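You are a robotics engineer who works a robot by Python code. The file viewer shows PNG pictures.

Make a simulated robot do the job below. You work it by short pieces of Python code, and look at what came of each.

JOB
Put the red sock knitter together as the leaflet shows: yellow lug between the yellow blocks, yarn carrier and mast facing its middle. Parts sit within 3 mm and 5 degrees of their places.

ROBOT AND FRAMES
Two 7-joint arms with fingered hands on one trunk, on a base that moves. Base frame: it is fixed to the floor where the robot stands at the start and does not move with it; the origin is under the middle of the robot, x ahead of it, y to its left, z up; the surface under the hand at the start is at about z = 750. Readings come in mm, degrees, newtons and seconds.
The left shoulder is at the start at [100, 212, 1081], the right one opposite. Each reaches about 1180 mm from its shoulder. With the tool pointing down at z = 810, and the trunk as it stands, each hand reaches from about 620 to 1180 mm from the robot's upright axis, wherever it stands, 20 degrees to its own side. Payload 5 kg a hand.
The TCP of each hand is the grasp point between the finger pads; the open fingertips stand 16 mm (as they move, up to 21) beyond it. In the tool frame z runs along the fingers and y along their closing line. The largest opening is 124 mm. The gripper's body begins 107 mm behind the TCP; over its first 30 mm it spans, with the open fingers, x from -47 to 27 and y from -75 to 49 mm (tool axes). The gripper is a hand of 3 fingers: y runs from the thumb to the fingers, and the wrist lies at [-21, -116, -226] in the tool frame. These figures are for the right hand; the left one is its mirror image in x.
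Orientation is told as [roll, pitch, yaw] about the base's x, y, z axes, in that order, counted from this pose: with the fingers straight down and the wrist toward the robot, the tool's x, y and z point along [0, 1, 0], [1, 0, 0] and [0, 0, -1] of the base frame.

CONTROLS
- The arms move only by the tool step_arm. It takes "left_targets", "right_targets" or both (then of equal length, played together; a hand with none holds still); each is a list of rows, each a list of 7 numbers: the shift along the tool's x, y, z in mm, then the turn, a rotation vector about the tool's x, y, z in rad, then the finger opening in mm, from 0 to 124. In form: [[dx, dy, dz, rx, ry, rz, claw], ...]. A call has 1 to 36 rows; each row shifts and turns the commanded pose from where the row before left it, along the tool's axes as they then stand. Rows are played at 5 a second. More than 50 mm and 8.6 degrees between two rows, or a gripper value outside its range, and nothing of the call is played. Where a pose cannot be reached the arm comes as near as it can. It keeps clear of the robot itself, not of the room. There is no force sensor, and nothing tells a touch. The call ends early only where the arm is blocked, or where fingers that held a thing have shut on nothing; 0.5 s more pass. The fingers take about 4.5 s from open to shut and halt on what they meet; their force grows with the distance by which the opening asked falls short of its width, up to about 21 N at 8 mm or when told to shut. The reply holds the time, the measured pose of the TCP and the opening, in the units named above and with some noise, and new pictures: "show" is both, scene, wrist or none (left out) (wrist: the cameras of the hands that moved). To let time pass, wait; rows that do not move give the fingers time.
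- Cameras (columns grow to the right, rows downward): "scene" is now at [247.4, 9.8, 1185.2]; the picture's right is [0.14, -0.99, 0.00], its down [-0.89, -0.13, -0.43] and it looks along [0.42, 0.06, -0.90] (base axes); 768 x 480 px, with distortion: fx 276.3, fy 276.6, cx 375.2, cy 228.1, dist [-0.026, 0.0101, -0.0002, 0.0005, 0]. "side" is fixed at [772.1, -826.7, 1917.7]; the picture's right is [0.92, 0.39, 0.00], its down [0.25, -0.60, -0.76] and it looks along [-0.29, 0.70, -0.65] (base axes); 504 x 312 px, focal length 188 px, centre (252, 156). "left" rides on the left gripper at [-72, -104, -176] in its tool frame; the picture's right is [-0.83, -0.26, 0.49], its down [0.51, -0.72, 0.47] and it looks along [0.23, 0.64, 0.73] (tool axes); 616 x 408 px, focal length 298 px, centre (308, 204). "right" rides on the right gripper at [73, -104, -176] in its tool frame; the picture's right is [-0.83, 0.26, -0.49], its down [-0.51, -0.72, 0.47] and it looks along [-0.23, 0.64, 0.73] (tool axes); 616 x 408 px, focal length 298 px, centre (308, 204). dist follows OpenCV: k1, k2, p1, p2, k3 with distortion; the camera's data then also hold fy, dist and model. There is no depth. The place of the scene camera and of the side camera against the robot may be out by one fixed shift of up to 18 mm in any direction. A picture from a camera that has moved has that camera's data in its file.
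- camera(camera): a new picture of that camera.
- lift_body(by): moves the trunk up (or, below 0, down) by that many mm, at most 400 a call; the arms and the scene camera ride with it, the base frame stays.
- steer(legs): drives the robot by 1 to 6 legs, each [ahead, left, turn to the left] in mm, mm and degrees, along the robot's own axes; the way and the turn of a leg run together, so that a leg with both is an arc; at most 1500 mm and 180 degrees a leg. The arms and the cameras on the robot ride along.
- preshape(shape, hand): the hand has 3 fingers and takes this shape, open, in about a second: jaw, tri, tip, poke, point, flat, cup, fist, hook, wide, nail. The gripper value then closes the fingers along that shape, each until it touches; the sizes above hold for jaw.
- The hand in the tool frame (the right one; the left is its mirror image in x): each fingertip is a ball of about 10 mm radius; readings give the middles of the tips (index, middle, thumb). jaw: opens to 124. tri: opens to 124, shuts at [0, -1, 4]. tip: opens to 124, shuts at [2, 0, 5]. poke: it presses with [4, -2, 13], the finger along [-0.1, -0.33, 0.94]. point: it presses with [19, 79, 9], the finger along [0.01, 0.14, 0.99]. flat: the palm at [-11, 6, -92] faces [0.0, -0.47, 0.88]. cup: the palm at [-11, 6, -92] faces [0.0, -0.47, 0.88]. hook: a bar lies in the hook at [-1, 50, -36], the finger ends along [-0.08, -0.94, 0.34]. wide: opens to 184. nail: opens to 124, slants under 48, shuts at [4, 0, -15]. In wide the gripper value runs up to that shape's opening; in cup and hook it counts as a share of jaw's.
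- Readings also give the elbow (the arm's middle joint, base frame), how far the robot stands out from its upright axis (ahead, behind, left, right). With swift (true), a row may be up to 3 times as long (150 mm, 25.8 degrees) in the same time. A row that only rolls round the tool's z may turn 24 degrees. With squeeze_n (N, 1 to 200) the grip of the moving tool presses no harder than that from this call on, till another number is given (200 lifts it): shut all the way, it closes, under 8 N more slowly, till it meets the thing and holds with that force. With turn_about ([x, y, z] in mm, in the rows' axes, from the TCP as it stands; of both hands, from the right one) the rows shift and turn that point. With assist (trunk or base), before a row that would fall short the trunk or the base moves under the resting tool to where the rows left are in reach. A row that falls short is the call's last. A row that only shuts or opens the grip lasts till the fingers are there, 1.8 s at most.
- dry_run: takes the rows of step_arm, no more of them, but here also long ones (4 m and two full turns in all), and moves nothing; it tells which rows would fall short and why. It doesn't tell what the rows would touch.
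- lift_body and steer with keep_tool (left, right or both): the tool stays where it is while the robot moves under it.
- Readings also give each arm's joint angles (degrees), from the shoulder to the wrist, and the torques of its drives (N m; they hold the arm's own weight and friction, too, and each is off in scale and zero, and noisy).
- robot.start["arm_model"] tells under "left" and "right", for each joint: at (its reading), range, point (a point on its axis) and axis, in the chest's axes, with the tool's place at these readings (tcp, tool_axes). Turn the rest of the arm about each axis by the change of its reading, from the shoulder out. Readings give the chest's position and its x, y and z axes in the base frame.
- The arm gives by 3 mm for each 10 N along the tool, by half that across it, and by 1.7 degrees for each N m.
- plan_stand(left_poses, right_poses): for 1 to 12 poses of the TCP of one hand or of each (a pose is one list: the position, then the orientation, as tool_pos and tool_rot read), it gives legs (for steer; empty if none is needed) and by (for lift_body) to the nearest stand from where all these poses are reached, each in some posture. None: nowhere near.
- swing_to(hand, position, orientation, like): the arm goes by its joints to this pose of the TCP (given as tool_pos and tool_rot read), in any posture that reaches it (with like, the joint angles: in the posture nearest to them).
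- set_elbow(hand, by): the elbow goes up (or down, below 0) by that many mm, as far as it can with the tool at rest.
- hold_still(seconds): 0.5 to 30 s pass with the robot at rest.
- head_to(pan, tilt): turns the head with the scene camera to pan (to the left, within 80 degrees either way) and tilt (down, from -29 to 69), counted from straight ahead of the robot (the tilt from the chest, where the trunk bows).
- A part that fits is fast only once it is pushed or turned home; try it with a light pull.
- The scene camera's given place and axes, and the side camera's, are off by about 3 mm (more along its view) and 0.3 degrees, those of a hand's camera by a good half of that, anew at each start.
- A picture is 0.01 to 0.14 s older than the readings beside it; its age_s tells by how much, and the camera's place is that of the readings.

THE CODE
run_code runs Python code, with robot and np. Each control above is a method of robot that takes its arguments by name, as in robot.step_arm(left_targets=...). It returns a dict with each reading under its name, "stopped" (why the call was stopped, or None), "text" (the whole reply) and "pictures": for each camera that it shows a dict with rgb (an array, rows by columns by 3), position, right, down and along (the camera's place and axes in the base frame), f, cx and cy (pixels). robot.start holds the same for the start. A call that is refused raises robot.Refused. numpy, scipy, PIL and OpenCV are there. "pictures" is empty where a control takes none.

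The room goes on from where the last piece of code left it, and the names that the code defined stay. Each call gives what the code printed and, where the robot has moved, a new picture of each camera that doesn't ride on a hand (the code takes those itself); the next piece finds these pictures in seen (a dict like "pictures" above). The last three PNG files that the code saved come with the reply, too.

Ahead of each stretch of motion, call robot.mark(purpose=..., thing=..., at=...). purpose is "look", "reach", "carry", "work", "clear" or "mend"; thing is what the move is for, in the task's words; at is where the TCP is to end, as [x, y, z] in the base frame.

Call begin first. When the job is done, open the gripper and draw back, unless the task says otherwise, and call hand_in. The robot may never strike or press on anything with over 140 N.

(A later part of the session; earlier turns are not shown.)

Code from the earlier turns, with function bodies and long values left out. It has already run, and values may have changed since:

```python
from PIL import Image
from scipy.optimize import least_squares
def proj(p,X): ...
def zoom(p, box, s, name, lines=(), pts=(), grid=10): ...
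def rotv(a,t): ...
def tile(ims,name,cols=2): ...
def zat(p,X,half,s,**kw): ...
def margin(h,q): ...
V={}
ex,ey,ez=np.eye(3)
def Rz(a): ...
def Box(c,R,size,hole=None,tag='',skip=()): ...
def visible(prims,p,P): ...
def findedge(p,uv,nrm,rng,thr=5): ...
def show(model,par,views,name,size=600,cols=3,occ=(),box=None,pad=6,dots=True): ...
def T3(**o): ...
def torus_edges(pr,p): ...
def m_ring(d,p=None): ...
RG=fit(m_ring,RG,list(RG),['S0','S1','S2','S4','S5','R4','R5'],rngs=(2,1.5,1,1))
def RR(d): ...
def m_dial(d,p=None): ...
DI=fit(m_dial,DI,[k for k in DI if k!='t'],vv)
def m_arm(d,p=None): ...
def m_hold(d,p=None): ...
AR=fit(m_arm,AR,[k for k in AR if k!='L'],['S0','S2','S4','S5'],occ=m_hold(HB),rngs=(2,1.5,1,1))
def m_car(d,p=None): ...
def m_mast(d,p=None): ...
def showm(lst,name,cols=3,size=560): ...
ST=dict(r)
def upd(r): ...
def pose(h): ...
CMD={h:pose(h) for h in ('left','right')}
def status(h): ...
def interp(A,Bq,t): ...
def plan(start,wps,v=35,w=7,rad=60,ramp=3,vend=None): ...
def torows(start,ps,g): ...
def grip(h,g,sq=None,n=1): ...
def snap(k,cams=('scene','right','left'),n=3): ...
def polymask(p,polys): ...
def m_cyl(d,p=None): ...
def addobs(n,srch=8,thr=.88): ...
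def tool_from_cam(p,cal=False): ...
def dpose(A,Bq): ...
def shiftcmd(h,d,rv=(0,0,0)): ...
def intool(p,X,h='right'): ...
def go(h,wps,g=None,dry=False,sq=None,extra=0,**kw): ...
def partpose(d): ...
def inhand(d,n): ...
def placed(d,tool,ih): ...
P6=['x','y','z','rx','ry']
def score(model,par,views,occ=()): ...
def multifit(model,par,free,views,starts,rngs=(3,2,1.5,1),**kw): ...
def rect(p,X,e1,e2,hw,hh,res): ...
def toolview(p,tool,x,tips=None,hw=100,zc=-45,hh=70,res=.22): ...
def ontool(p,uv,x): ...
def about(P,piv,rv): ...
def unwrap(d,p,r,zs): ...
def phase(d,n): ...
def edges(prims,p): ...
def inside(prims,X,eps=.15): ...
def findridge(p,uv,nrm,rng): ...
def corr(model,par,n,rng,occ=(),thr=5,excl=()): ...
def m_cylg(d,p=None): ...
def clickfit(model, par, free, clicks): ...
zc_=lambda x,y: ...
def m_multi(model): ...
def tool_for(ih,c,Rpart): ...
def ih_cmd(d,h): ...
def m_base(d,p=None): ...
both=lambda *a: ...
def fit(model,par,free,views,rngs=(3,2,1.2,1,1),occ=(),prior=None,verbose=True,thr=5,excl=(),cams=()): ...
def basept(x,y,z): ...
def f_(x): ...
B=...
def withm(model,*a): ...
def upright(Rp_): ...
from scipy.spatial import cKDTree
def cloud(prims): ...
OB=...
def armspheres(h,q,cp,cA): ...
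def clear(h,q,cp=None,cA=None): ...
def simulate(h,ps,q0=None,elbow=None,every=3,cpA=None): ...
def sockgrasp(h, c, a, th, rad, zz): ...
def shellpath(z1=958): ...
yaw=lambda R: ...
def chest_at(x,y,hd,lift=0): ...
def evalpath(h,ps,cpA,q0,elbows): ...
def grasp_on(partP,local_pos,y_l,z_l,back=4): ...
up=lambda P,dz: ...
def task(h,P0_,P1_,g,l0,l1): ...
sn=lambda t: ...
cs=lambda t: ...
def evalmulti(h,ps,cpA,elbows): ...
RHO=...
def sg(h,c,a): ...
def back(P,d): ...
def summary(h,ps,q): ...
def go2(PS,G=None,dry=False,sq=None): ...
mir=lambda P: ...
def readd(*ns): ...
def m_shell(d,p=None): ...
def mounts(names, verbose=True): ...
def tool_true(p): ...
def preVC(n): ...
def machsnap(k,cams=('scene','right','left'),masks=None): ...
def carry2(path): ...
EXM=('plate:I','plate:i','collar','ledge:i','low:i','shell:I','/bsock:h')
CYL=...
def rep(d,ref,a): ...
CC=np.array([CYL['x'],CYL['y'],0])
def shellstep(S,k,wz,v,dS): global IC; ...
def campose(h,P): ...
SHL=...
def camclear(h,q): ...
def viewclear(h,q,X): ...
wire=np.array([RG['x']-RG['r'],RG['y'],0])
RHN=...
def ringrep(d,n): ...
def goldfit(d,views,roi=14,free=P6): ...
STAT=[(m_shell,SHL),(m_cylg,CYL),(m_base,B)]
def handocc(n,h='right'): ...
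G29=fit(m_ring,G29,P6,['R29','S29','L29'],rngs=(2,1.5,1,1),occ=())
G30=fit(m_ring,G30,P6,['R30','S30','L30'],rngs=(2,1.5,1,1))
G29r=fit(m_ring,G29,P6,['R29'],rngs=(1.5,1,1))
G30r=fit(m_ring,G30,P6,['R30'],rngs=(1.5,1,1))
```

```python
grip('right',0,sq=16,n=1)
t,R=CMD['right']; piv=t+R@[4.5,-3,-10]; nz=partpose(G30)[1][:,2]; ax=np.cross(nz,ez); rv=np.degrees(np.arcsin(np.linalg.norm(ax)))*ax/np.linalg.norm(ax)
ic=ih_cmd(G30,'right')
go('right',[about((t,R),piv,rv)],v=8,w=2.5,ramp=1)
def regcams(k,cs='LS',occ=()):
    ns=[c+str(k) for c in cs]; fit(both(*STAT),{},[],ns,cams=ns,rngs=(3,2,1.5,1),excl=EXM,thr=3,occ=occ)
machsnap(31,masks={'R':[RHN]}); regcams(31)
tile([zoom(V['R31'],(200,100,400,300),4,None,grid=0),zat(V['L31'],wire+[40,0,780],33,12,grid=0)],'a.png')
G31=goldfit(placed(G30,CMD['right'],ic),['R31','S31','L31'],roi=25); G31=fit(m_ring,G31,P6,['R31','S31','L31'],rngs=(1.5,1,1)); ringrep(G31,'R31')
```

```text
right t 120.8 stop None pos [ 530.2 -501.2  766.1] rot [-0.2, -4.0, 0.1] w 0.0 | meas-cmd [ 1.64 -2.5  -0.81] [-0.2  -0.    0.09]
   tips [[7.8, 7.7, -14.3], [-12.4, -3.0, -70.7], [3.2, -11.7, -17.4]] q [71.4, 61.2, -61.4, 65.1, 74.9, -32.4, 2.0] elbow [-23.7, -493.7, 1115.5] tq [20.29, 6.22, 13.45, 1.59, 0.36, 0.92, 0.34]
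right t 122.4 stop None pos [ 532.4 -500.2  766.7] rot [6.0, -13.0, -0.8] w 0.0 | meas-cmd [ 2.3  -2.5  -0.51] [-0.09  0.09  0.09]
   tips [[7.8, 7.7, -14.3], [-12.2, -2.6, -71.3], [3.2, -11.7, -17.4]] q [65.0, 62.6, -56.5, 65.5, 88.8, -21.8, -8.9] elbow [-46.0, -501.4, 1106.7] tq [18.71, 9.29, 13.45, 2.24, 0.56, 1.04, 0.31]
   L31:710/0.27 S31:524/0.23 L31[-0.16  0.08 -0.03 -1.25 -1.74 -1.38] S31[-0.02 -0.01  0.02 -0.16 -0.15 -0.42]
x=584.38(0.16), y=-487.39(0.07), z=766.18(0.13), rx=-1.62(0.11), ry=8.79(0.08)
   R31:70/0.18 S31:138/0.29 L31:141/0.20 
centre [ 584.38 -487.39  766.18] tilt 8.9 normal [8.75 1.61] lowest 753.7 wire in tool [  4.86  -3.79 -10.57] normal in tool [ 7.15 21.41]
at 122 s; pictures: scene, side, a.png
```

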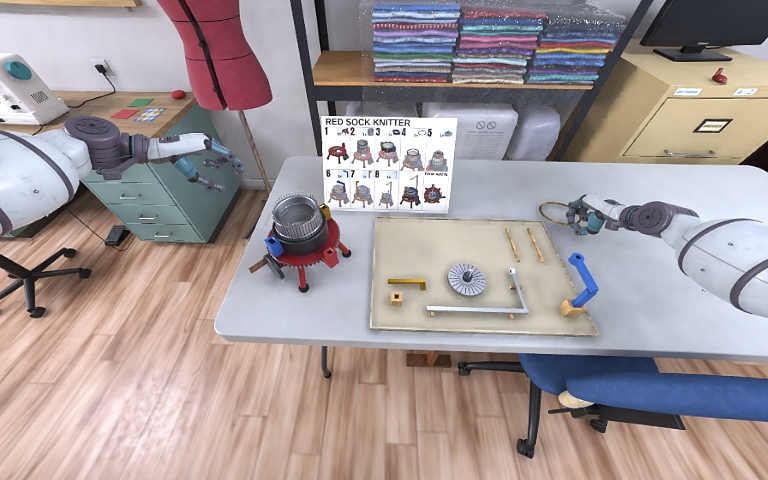

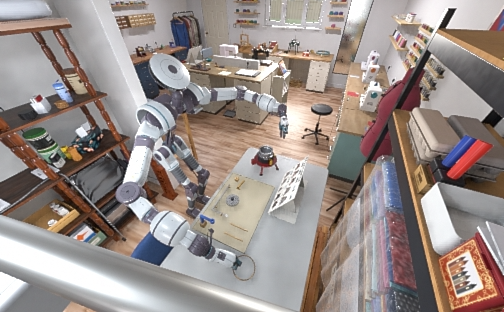

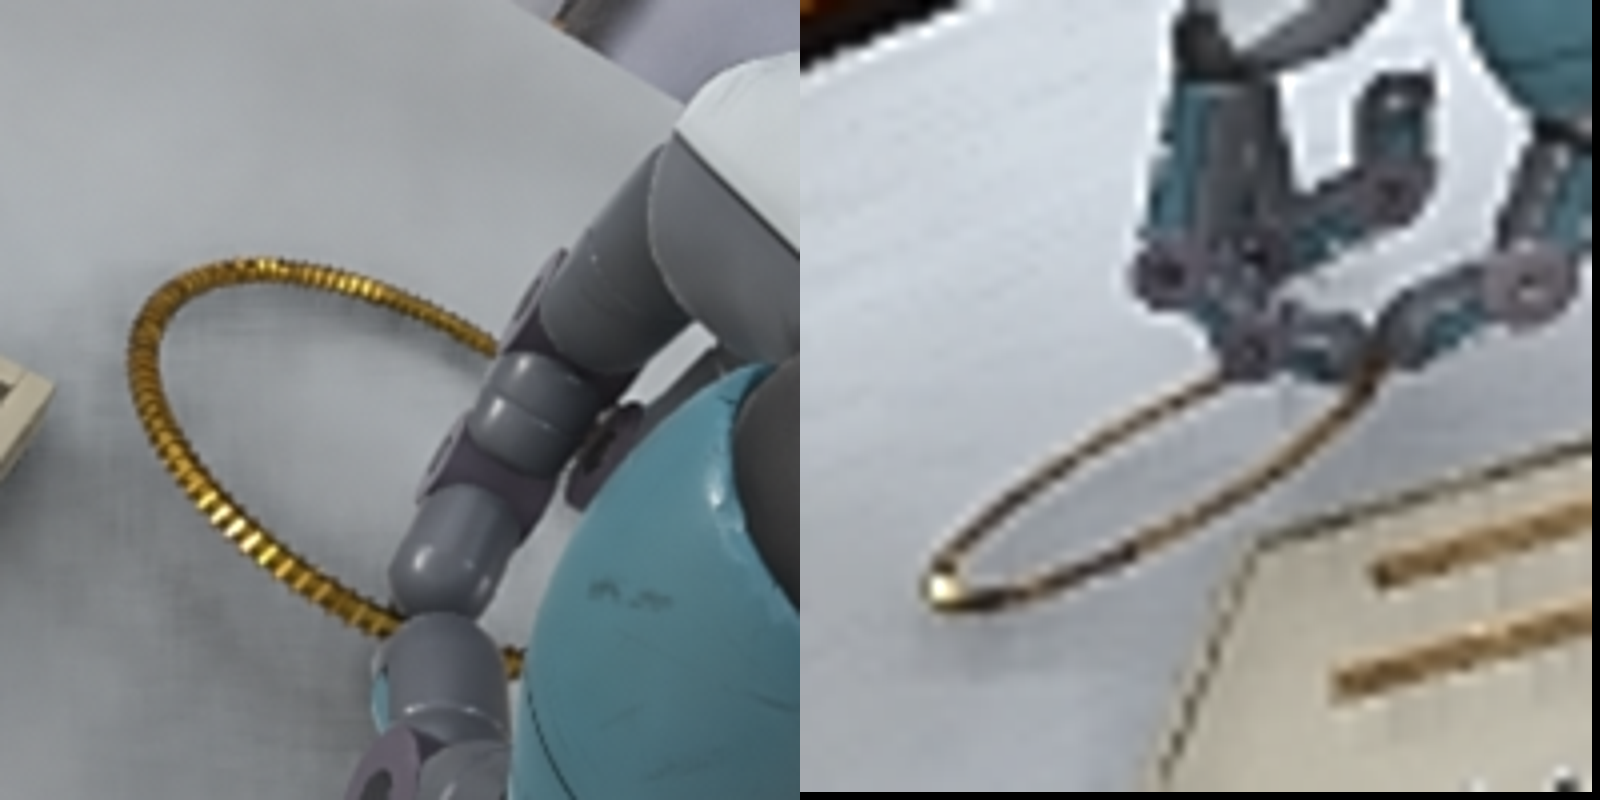

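```python
def level(G,lift=0):
    t,R=CMD['right']; piv=t+R@[4.5,-3,-10]; nz=partpose(G)[1][:,2]; ax=np.cross(nz,ez); rv=np.degrees(np.arcsin(np.linalg.norm(ax)))*ax/np.linalg.norm(ax)
    return up(about((t,R),piv,rv),lift)
ic=ih_cmd(G31,'right')
go('right',[level(G31,3)],v=8,w=2.5,ramp=1)
machsnap(32,masks={'R':[RHN]}); regcams(32)
tile([zoom(V['R32'],(200,100,400,300),4,None,grid=0),zat(V['L32'],wire+[40,0,780],33,12,grid=0)],'a.png')
G32=goldfit(placed(G31,CMD['right'],ic),['R32','S32','L32'],roi=25); G32=fit(m_ring,G32,P6,['R32','S32','L32'],rngs=(1.5,1,1)); ringrep(G32,'R32')
```

```text
right t 123.9 stop None pos [ 533.7 -499.6  769.2] rot [8.1, -21.8, -1.4] w 0.0 | meas-cmd [ 2.21 -2.16 -1.82] [0.11 0.03 0.12]
   tips [[7.8, 7.7, -14.3], [-12.2, -2.6, -71.3], [3.2, -11.7, -17.4]] q [56.7, 62.1, -48.0, 66.8, 101.9, -13.7, -24.2] elbow [-69.6, -501.0, 1085.9] tq [18.16, 12.22, 13.45, 3.12, 0.55, 0.99, 0.38]
   L32:712/0.26 S32:528/0.24 L32[-0.18  0.08 -0.03 -0.86 -1.54 -1.38] S32[-0.02 -0.02  0.01 -0.11 -0.04 -0.44]
x=586.12(0.17), y=-486.00(0.07), z=777.76(0.10), rx=0.29(0.10), ry=0.10(0.08)
   R32:72/0.20 S32:140/0.32 L32:140/0.16 
centre [ 586.12 -486.    777.76] tilt 0.3 normal [ 0.1  -0.29] lowest 774.4 wire in tool [  4.8   -3.57 -10.09] normal in tool [ 7.21 21.56]
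at 124 s; pictures: scene, side, a.png
```

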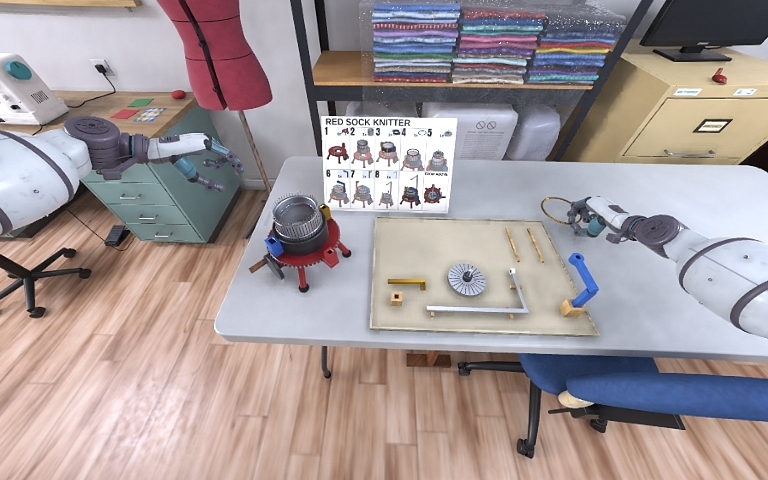

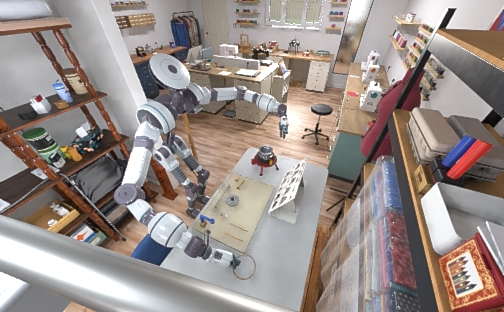

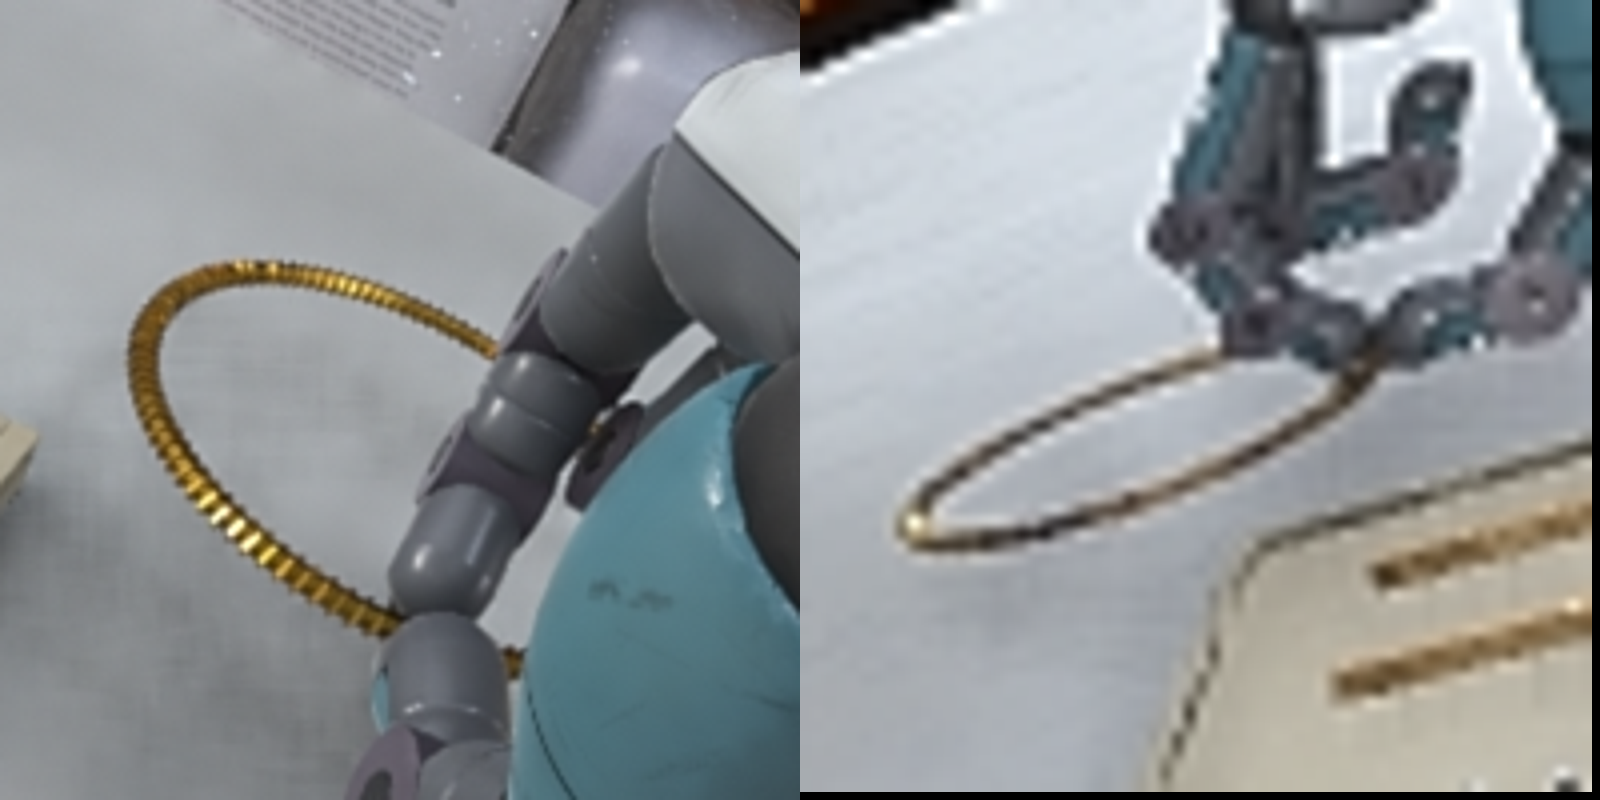

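```python
ic=ih_cmd(G32,'right'); c0,R0_=partpose(G32); R0_=upright(R0_)
path=plan(partpose(G32),[(c0+[0,20,90],R0_),([500,-30,975],Rz(35)@R0_),(CC+[0,0,980],Rz(70)@R0_),(CC+[0,0,958],Rz(70)@R0_)],v=32,rad=[60,200,15],ramp=4)
ps=[tool_for(ic,*q) for q in path]; cpA=(np.array(ST['chest position']),ST['chest axes'])
mm,cl,el,q=summary('right',ps,ST['right_joint angles']); print(len(ps),mm,cl,q)
assert cl[0]>25 and go2({'right':ps},dry=True)
go2({'right':ps})
vs=machsnap(33,masks={'R':[RHN]})
tile([Image.fromarray(V[n]['rgb']).resize((924,612),Image.LANCZOS) for n in ('L33','R33')],'a.png')
```

```text
33 (35, 4, 18) (50, 'table', 22, 0) [ 81.91  29.18 -67.48  97.98  82.14 -41.7  -13.38]
33 rows: every row is in reach
right fingertips at the last pose, as now bent (base frame): [[405.0, 274.0, 963.0], [419.0, 236.0, 1009.0], [402.0, 254.0, 958.0]]
right t 130.9 stop None pos [408.7 271.3 948.5] rot [7.5, -21.6, 68.8] w 0.0 | meas-cmd [-1.61 -0.94 -2.73] [-0.38 -0.02  0.1 ]
   tips [[5.7, 8.0, -13.9], [-12.2, -2.6, -71.3], [3.2, -11.7, -17.4]] q [81.6, 29.2, -67.6, 98.1, 81.6, -41.7, -13.2] elbow [149.6, -296.0, 1060.7] tq [26.09, -10.05, 14.46, 7.5, 0.81, 1.07, 0.36]
at 131 s; pictures: scene, side, a.png
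```

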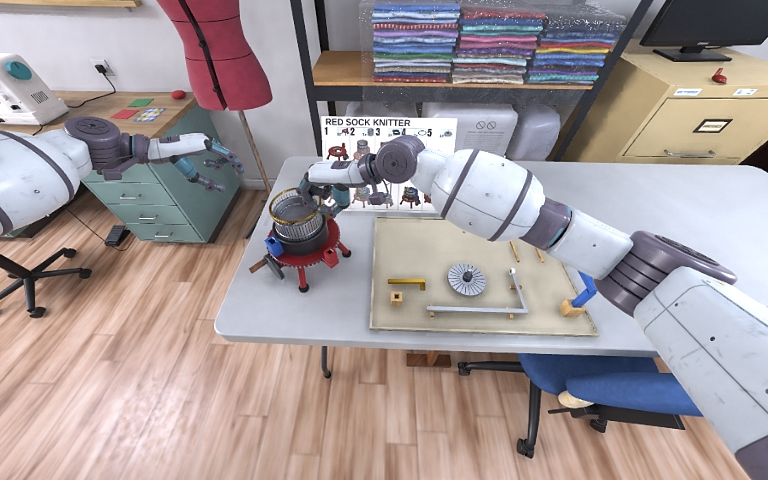

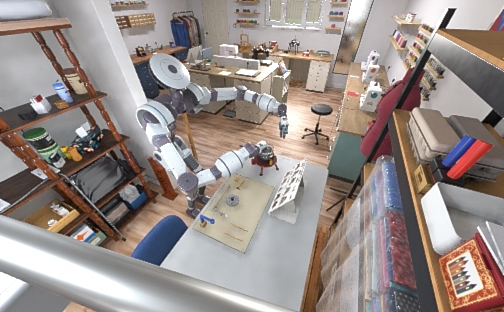

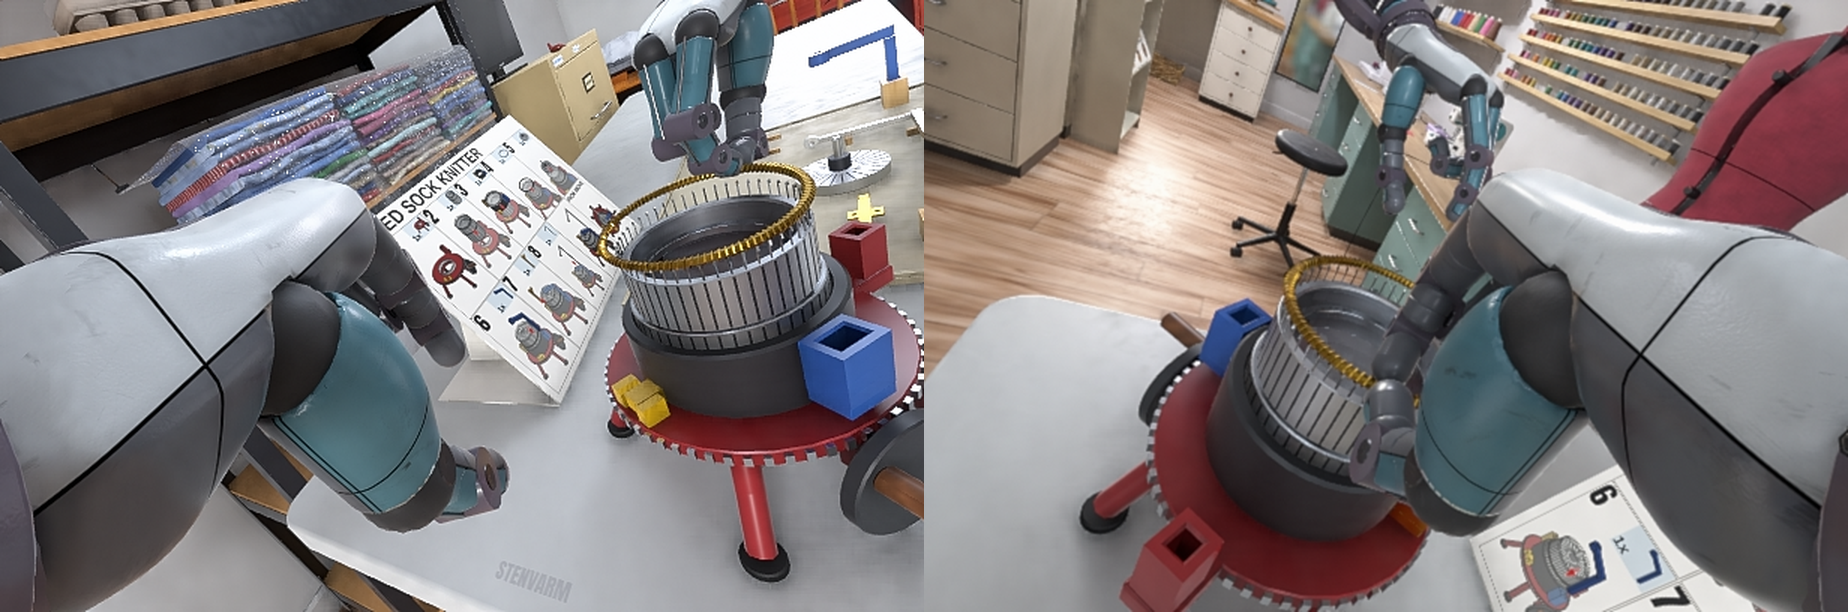

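```python
ML2=[mir(RHO),[(420,0),(518,0),(515,105),(495,120),(455,122),(435,105),(420,40)]]
MS2=[[(297,185),(308,160),(400,130),(560,190),(768,330),(768,480),(560,290),(400,180),(352,188),(348,215),(322,220),(318,200),(300,202)]]
polymask(V['L33'],ML2); polymask(V['S33'],MS2); readd('L33','S33','R33')
G33=goldfit(placed(G32,CMD['right'],ic),['R33','L33'],roi=12)
regcams(33,'LSR',occ=m_ring(G33))
G33=goldfit(G33,['R33','L33'],roi=6); G33=fit(withm(m_ring,*STAT),G33,P6+['r','w'],vs,cams=vs,rngs=(1.5,1,1),excl=EXM,thr=3); ringrep(G33,'R33'); print(G33['x']-CC[0],G33['y']-CC[1])
print(dpose(tool_true(V['R33']),CMD['right']))
showm([(both((m_ring,G33),*STAT),None,['L33','R33'],dict(pad=4))],'a.png',2,950)
```

```text
[72, 26, 5]
   L33:691/0.25 S33:426/0.22 R33:402/0.21 L33[-0.14  0.06 -0.02 -0.74 -1.87 -1.59] S33[ 0.   -0.01 -0.    0.01 -0.19 -0.44] R33[ 0.04 -0.02  0.03  0.55  1.88 -0.87]
x=422.14(0.07), y=325.27(0.10), z=953.96(0.06), rx=-1.30(0.06), ry=0.07(0.07), r=60.72(0.06), w=2.83(0.03)
   S33:526/0.21 R33:476/0.21 L33:815/0.26 S33[ 0.   -0.02 -0.   -0.03 -0.14 -0.49] R33[ 0.03 -0.03  0.02  0.54  1.81 -0.9 ] L33[-0.15  0.06 -0.01 -0.73 -1.85 -1.64]
centre [422.14 325.27 953.96] tilt 1.3 normal [0.07 1.3 ] lowest 949.6 wire in tool [ 4.77 -3.34 -8.73] normal in tool [ 7.25 22.29]
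3.935688439369983 -2.2217203206668614
(array([-2.95,  0.65, -3.33]), array([-0.34, -0.09, -0.12]))
at 131 s; pictures: a.png
```

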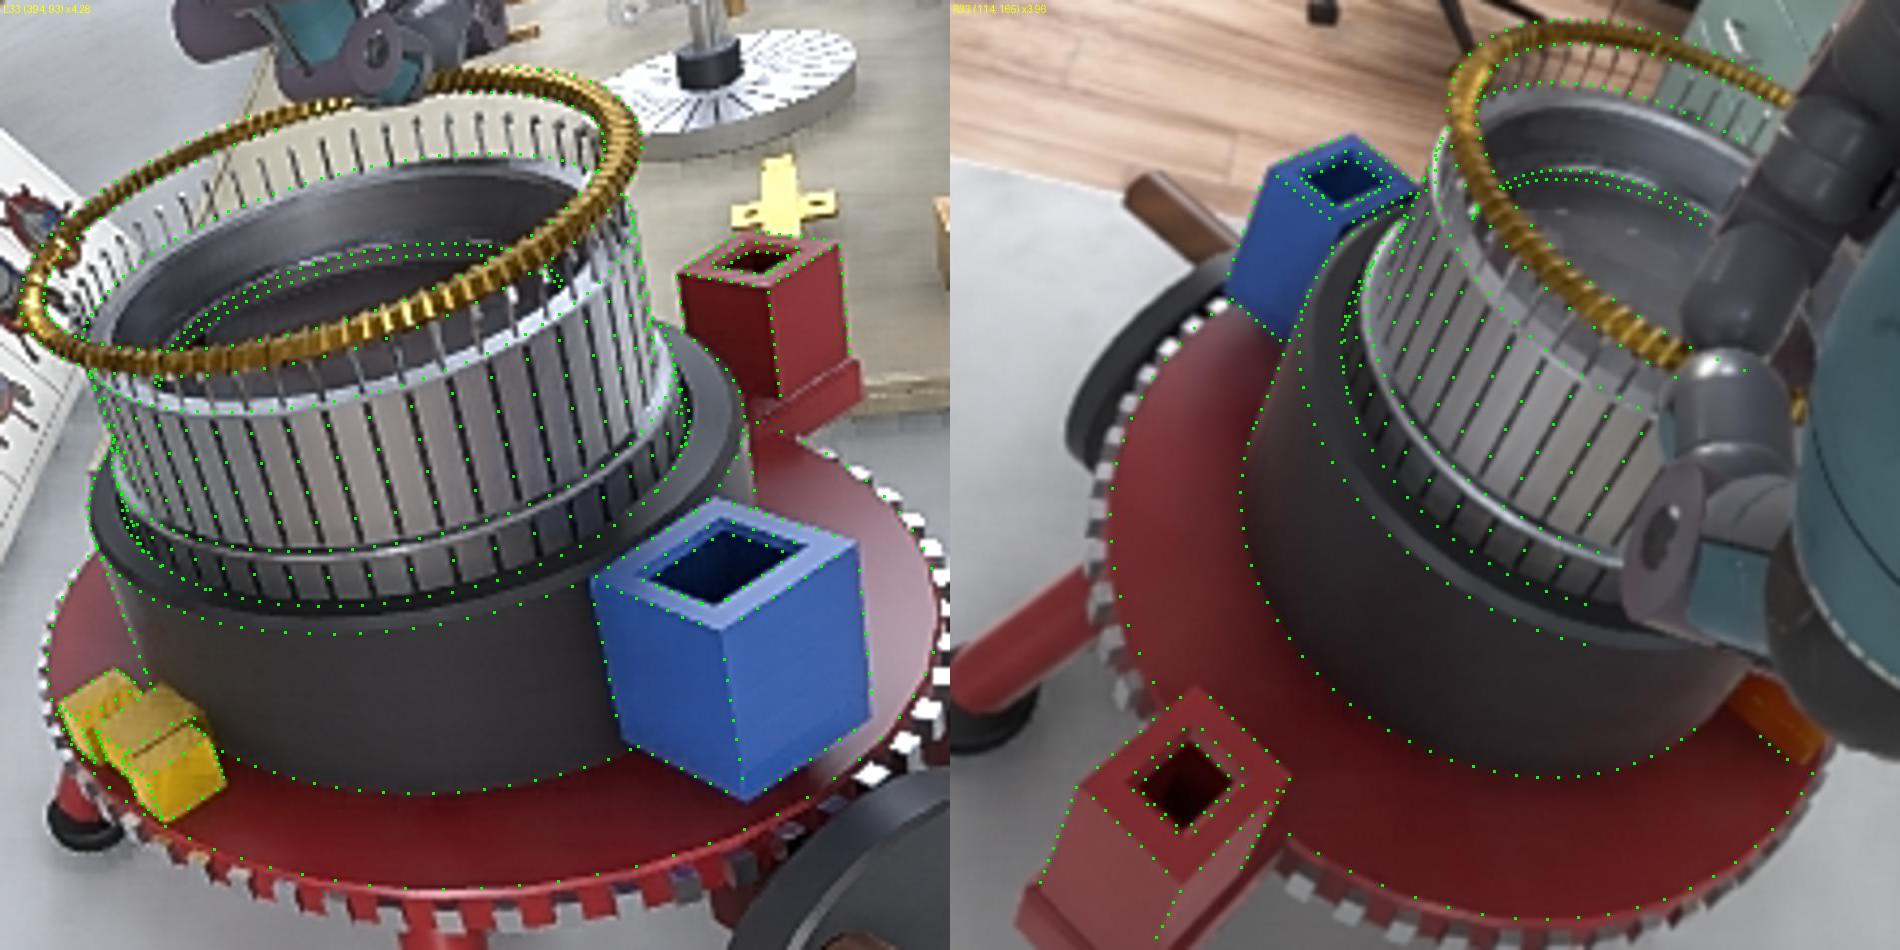

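```python
def ringtarget(G,n,zn,phi):
    c,R=partpose(G); tt,Rt=tool_true(V[n]); wp=tt+Rt@[4.8,-3.4,-9]; u=wp-c; u-=R[:,2]*(u@R[:,2]); u/=np.linalg.norm(u)
    Ru=upright(R); uh=Ru@R.T@u; Q=rotv(np.cross(uh,ez),np.radians(phi))
    near=CC+uh*60.6+[0,0,zn]; return near-Q@uh*G['r'],Q@Ru
ic=ih_cmd(G33,'right')
T1=ringtarget(G33,'R33',954.5,1.0); T2=ringtarget(G33,'R33',951,7.0); print(T2[0],T2[1][:,2])
go('right',[tool_for(ic,*T1),tool_for(ic,*T2)],v=3,w=1.6,ramp=1,rad=1.5)
vs=machsnap(34,masks={'R':[RHN],'L':[ML2[0],np.array(ML2[1])+[2,8]],'S':MS2})
G34=goldfit(placed(G33,CMD['right'],ic),['R34','L34'],roi=10); regcams(34,'LSR',occ=m_ring(G34))
G34=goldfit(G34,['R34','L34'],roi=6); G34=fit(withm(m_ring,*STAT),G34,P6,vs,cams=vs,rngs=(1.5,1,1),excl=EXM,thr=3); ringrep(G34,'R34'); print(G34['x']-CC[0],G34['y']-CC[1])
tile([zoom(V['L34'],(390,70,570,250),5,None,grid=0),zoom(V['R34'],(180,140,360,320),5,None,grid=0)],'a.png')
```

```text
[418.09 327.18 943.6 ] [0.04 0.11 0.99]
right t 132.5 stop None pos [404.4 271.5 943.3] rot [7.7, -16.3, 68.8] w 0.0 | meas-cmd [-1.83 -2.65 -2.94] [ 0.05 -0.21  0.2 ]
   tips [[5.6, 8.6, -15.0], [-12.2, -2.6, -71.3], [3.2, -11.7, -17.4]] q [83.9, 28.0, -69.3, 97.4, 80.0, -46.2, -9.6] elbow [163.2, -283.9, 1074.1] tq [24.14, -9.73, 12.95, 5.73, 0.64, 0.81, 0.28]
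   L34:660/0.22 S34:410/0.21 R34:392/0.19 L34[-0.2   0.09  0.02 -0.83 -1.69 -2.09] S34[-0.   -0.01 -0.    0.01 -0.06 -0.34] R34[-0.19 -0.33 -0.12  0.59  0.77 -0.42]
x=418.71(0.05), y=327.33(0.09), z=946.31(0.06), rx=2.32(0.06), ry=-0.40(0.07)
   S34:513/0.21 R34:457/0.21 L34:782/0.23 S34[-0.   -0.01 -0.   -0.02 -0.04 -0.39] R34[-0.22 -0.34 -0.14  0.59  0.64 -0.49] L34[-0.21  0.09  0.02 -0.84 -1.66 -2.14]
centre [418.71 327.33 946.31] tilt 4.7 normal [1.96 4.27] lowest 938.3 wire in tool [ 4.33 -3.27 -8.61] normal in tool [ 6.8  21.05]
0.5072433719437868 -0.15883194716957405
at 132 s; pictures: scene, side, a.png
```

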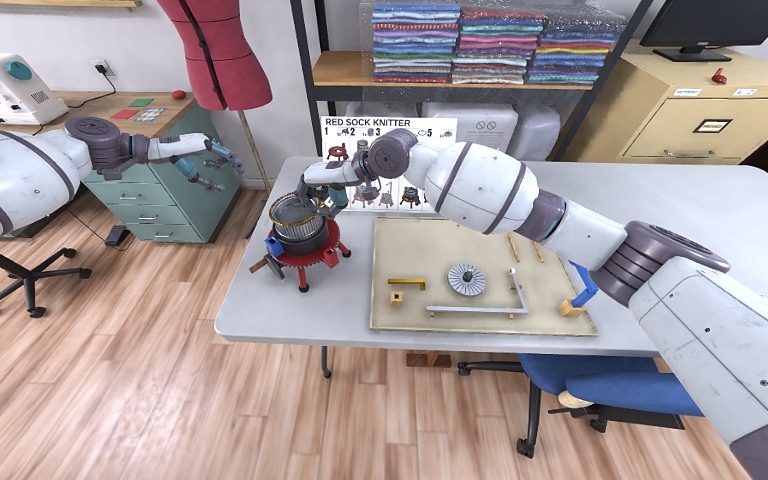

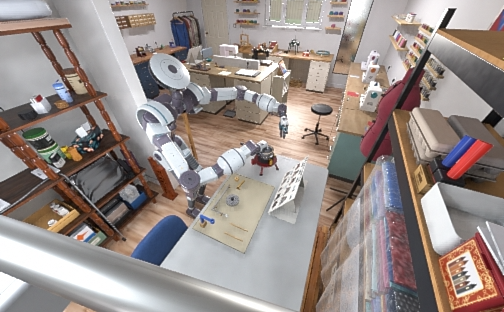

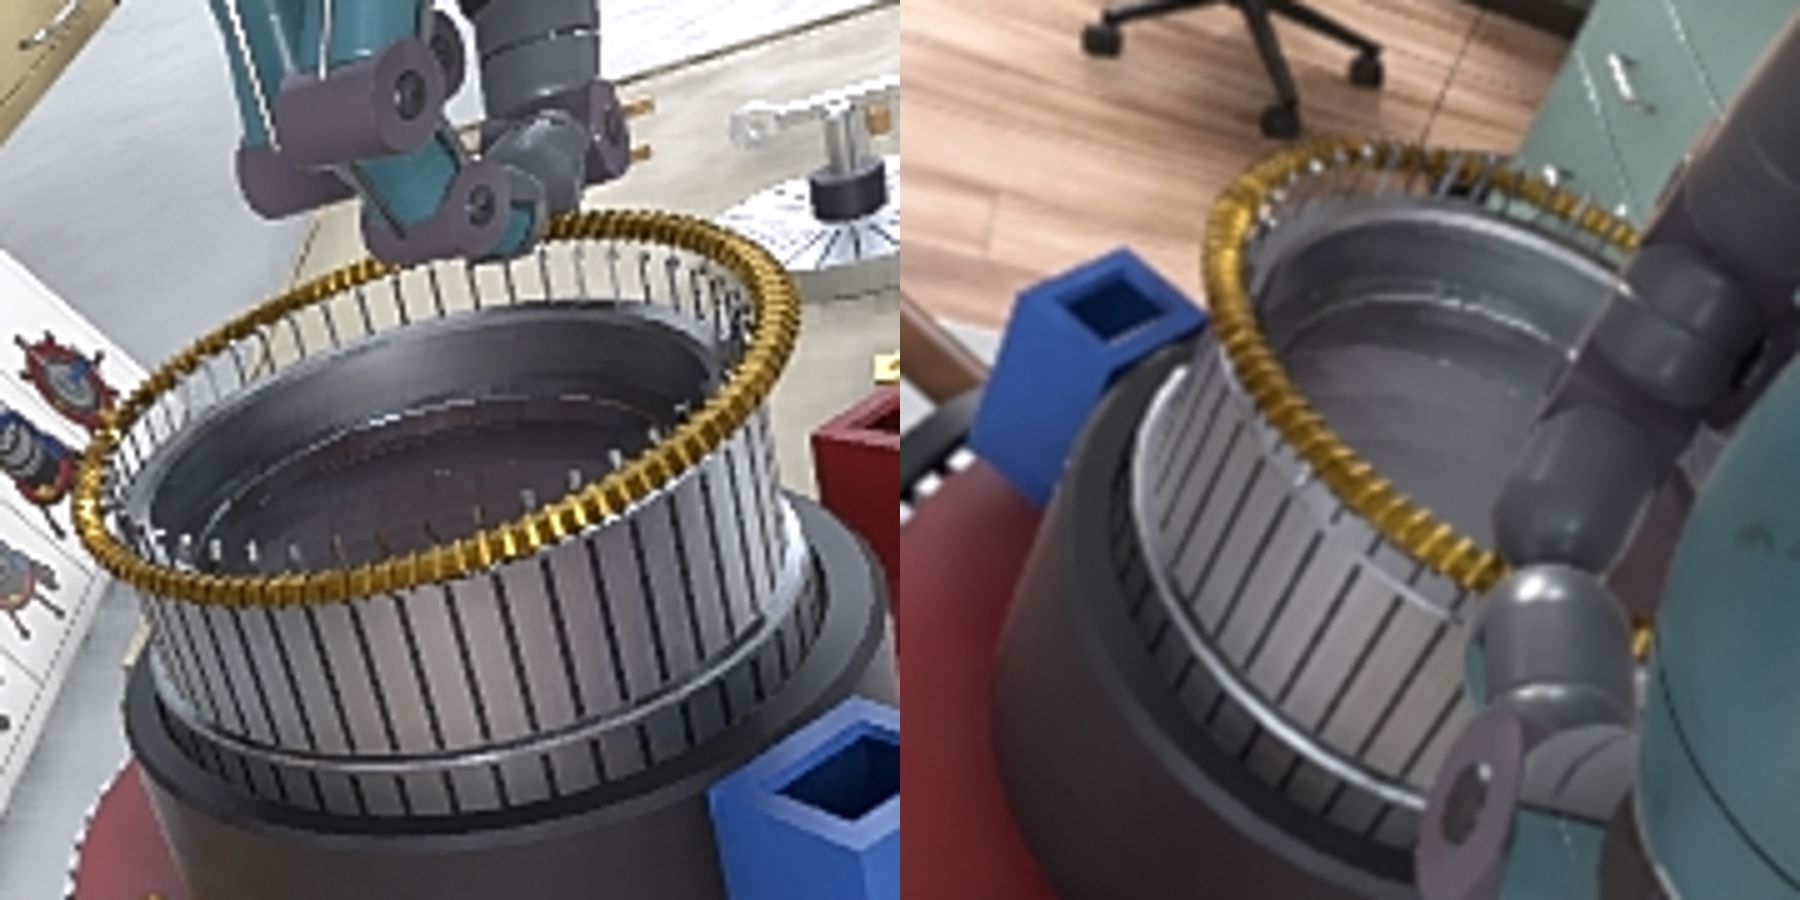

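```python
robot.mark(purpose="clear",thing="spring ring",at=[390,170,985])
grip('right',20)
vs=machsnap(35,masks={'R':[RHN],'L':[ML2[0],np.array(ML2[1])+[2,8]],'S':MS2})
tile([zoom(V['L35'],(390,70,570,250),5,None,grid=0),zoom(V['R35'],(180,140,360,320),5,None,grid=0)],'a.png')
```

```text
right t 134.2 stop None pos [405.1 272.1 941.9] rot [7.6, -16.3, 69.0] w 22.0 | meas-cmd [-1.13 -2.05 -4.34] [ 0.01 -0.3   0.37]
   tips [[5.6, 21.2, -14.8], [-12.0, -3.9, -58.2], [3.4, -20.6, -16.8]] q [83.9, 28.0, -69.4, 97.4, 79.9, -46.3, -9.6] elbow [161.4, -284.6, 1071.8] tq [26.93, -11.05, 14.22, 6.68, 0.67, 0.95, 0.31]
at 134 s; pictures: scene, side, a.png
```

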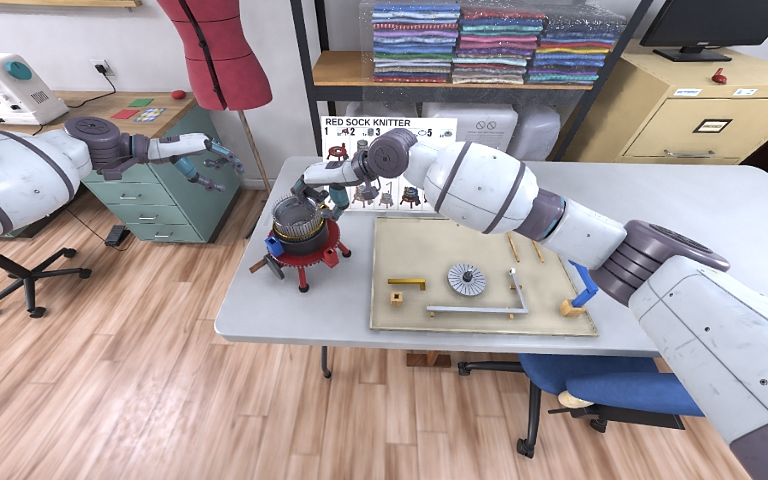

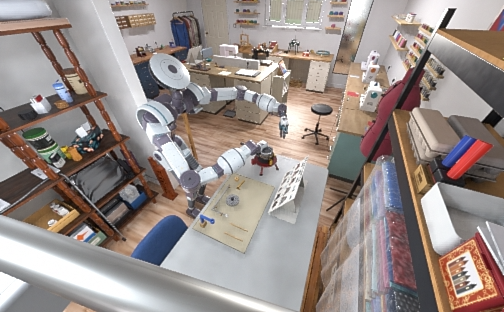

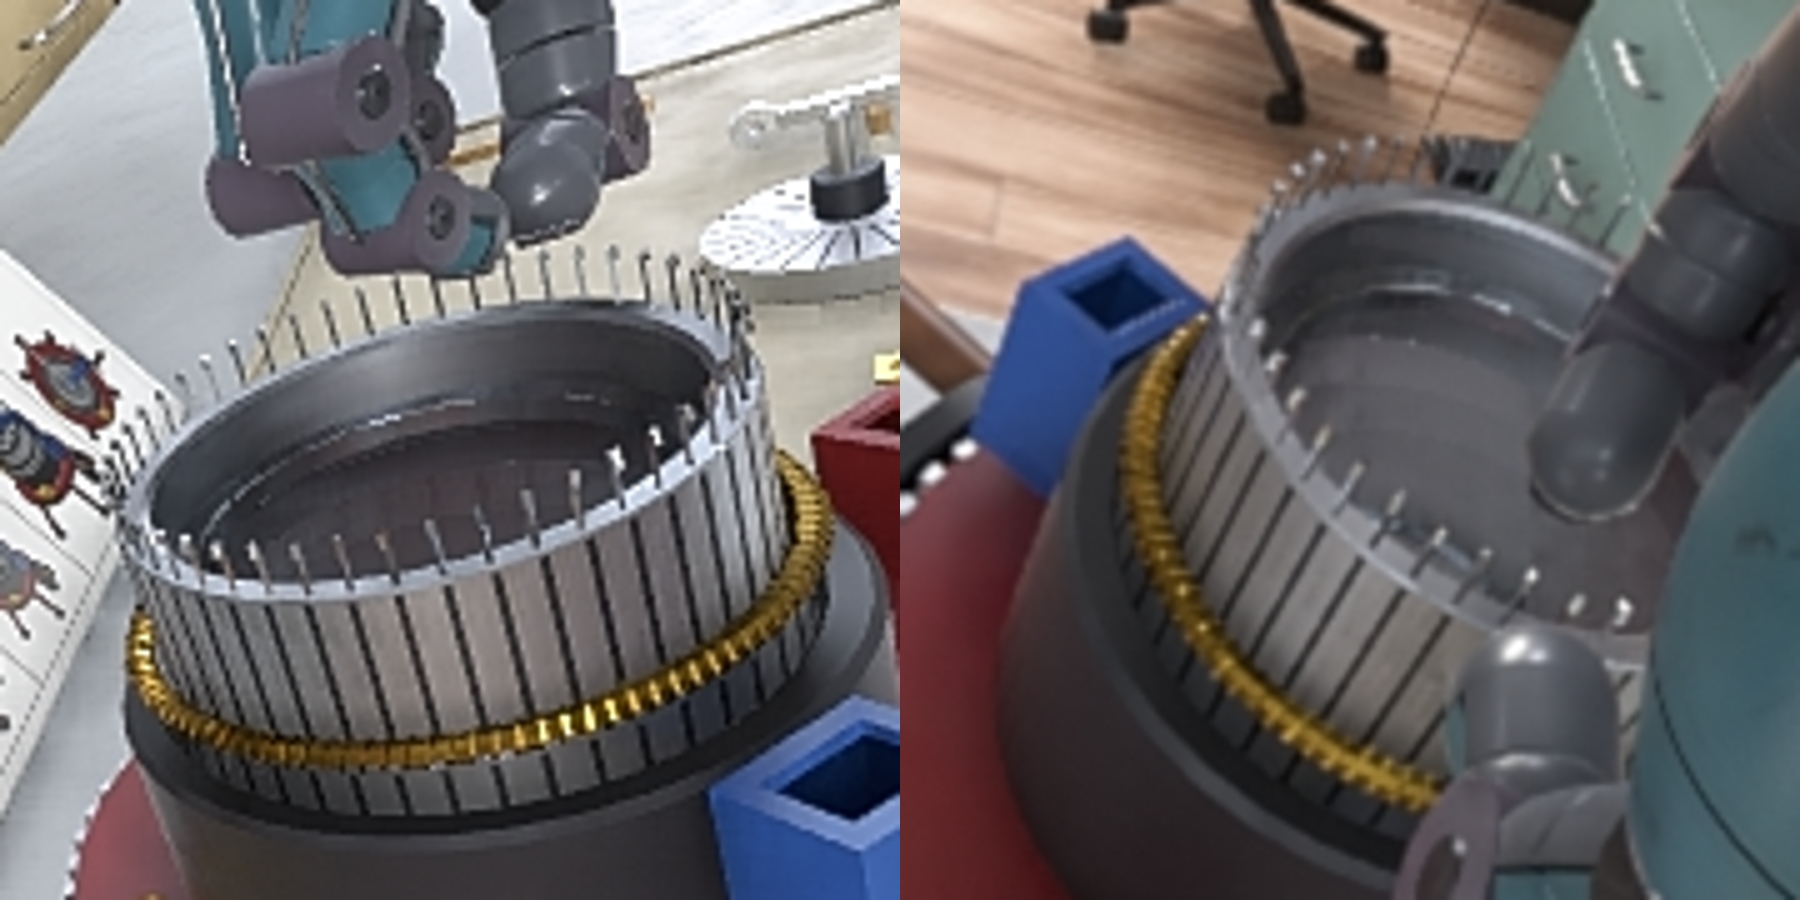

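```python
import inspect
for n in ['S35','R35','L35']:
    im=Image.fromarray(V[n]['rgb']); im.resize((im.width*2,im.height*2),Image.BICUBIC).save(n+'.png')
print({k:(v.min(0).round(),v.max(0).round()) for k,v in OB.items()})
print(ST)
```

```text
{'leaflet': (array([ 594., -129.,  751.]), array([ 768.,  305., 1013.])), 'machine': (array([268., 225., 780.]), array([515., 470., 949.])), 'bluearm': (array([ 232., -374.,  765.]), array([ 336., -347.,  878.])), 'dial': (array([ 276., -165.,  767.]), array([374., -67., 816.])), 'car': (array([251.,  -7., 759.]), array([331.,  96., 796.])), 'table': (array([ 170, -900,  765]), array([920, 510, 765])), 'chair': (array([ -50, -850,  500]), array([ 150, -370,  780]))}
{'stopped': None, 'text': "t: 134.2\nleft_tool_pos: [504.5, 512.4, 970.9]\nleft_tool_rot: [-7.9, -26.5, -55.0]\nleft_width: 49.5\nleft_shape: tip\nleft_fingertips: [[-0.6, 34.0, 5.5], [12.4, -3.8, -56.6], [-0.3, -35.3, 2.6]]\nleft_joint angles: [89.9, 64.0, -75.0, 74.9, 145.5, -52.1, -72.7]\nleft_joint torques: [32.53, 11.38, 18.51, 3.15, 1.45, 0.49, 0.17]\nleft_elbow: [-2.9, 747.1, 1190.2]\nright_tool_pos: [405.1, 272.1, 941.9]\nright_tool_rot: [7.6, -16.3, 69.0]\nright_width: 22.0\nright_shape: nail\nright_fingertips: [[5.6, 21.2, -14.8], [-12.0, -3.9, -58.2], [3.4, -20.6, -16.8]]\nright_joint angles: [83.9, 28.0, -69.4, 97.4, 79.9, -46.3, -9.6]\nright_joint torques: [26.93, -11.05, 14.22, 6.68, 0.67, 0.95, 0.31]\nright_elbow: [161.4, -284.6, 1071.8]\nright joints allow a turn about the tool's z of: [170.0, -160.0]\ntrunk travel left (down, up): [-470.0, 94.0]\nrobot x, y, heading: [-291.1, 119.6, 0.2]\nstands out: [842.0, 260.0, 727.0, 494.0]\nchest position: [-244.9, 120.6, 1285.5]\nchest axes: [[0.9165, 0.0022, -0.4], [-0.0024, 1.0, 0.0], [0.4, 0.001, 0.9165]]\nhead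 pan, tilt: [-0.1, 47.9]", 't': 134.2, 'left_tool_pos': [504.5, 512.4, 970.9], 'left_tool_rot': [-7.9, -26.5, -55.0], 'left_width': 49.5, 'left_shape': 'tip', 'left_fingertips': [[-0.6, 34.0, 5.5], [12.4, -3.8, -56.6], [-0.3, -35.3, 2.6]], 'left_joint angles': [89.9, 64.0, -75.0, 74.9, 145.5, -52.1, -72.7], 'left_joint torques': [32.53, 11.38, 18.51, 3.15, 1.45, 0.49, 0.17], 'left_elbow': [-2.9, 747.1, 1190.2], 'right_tool_pos': [405.1, 272.1, 941.9], 'right_tool_rot': [7.6, -16.3, 69.0], 'right_width': 22.0, 'right_shape': 'nail', 'right_fingertips': [[5.6, 21.2, -14.8], [-12.0, -3.9, -58.2], [3.4, -20.6, -16.8]], 'right_joint angles': [83.9, 28.0, -69.4, 97.4, 79.9, -46.3, -9.6], 'right_joint torques': [26.93, -11.05, 14.22, 6.68, 0.67, 0.95, 0.31], 'right_elbow': [161.4, -284.6, 1071.8], 'trunk travel left (down, up)': [-470.0, 94.0], 'robot x, y, heading': [-291.1, 119.6, 0.2], 'stands out': [842.0, 260.0, 727.0, 494.0], 'chest position': [-244.9, 120.6, 1285.5], 'chest axes': [[0.9165, 0.0022, -0.4], [-0.0024, 1.0, 0.0], [0.4, 0.001, 0.9165]], 'head pan, tilt': [-0.1, 47.9], 'pictures': {}, "right joints allow a turn about the tool's z of": [170.0, -160.0], 'stopped in row 6 (right hand)': 'the held thing left the tool; the commanded pose is now the measured one', "left joints allow a turn about the tool's z of": [120.0, -40.0]}
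at 134 s; pictures: S35.png, R35.png, L35.png
```

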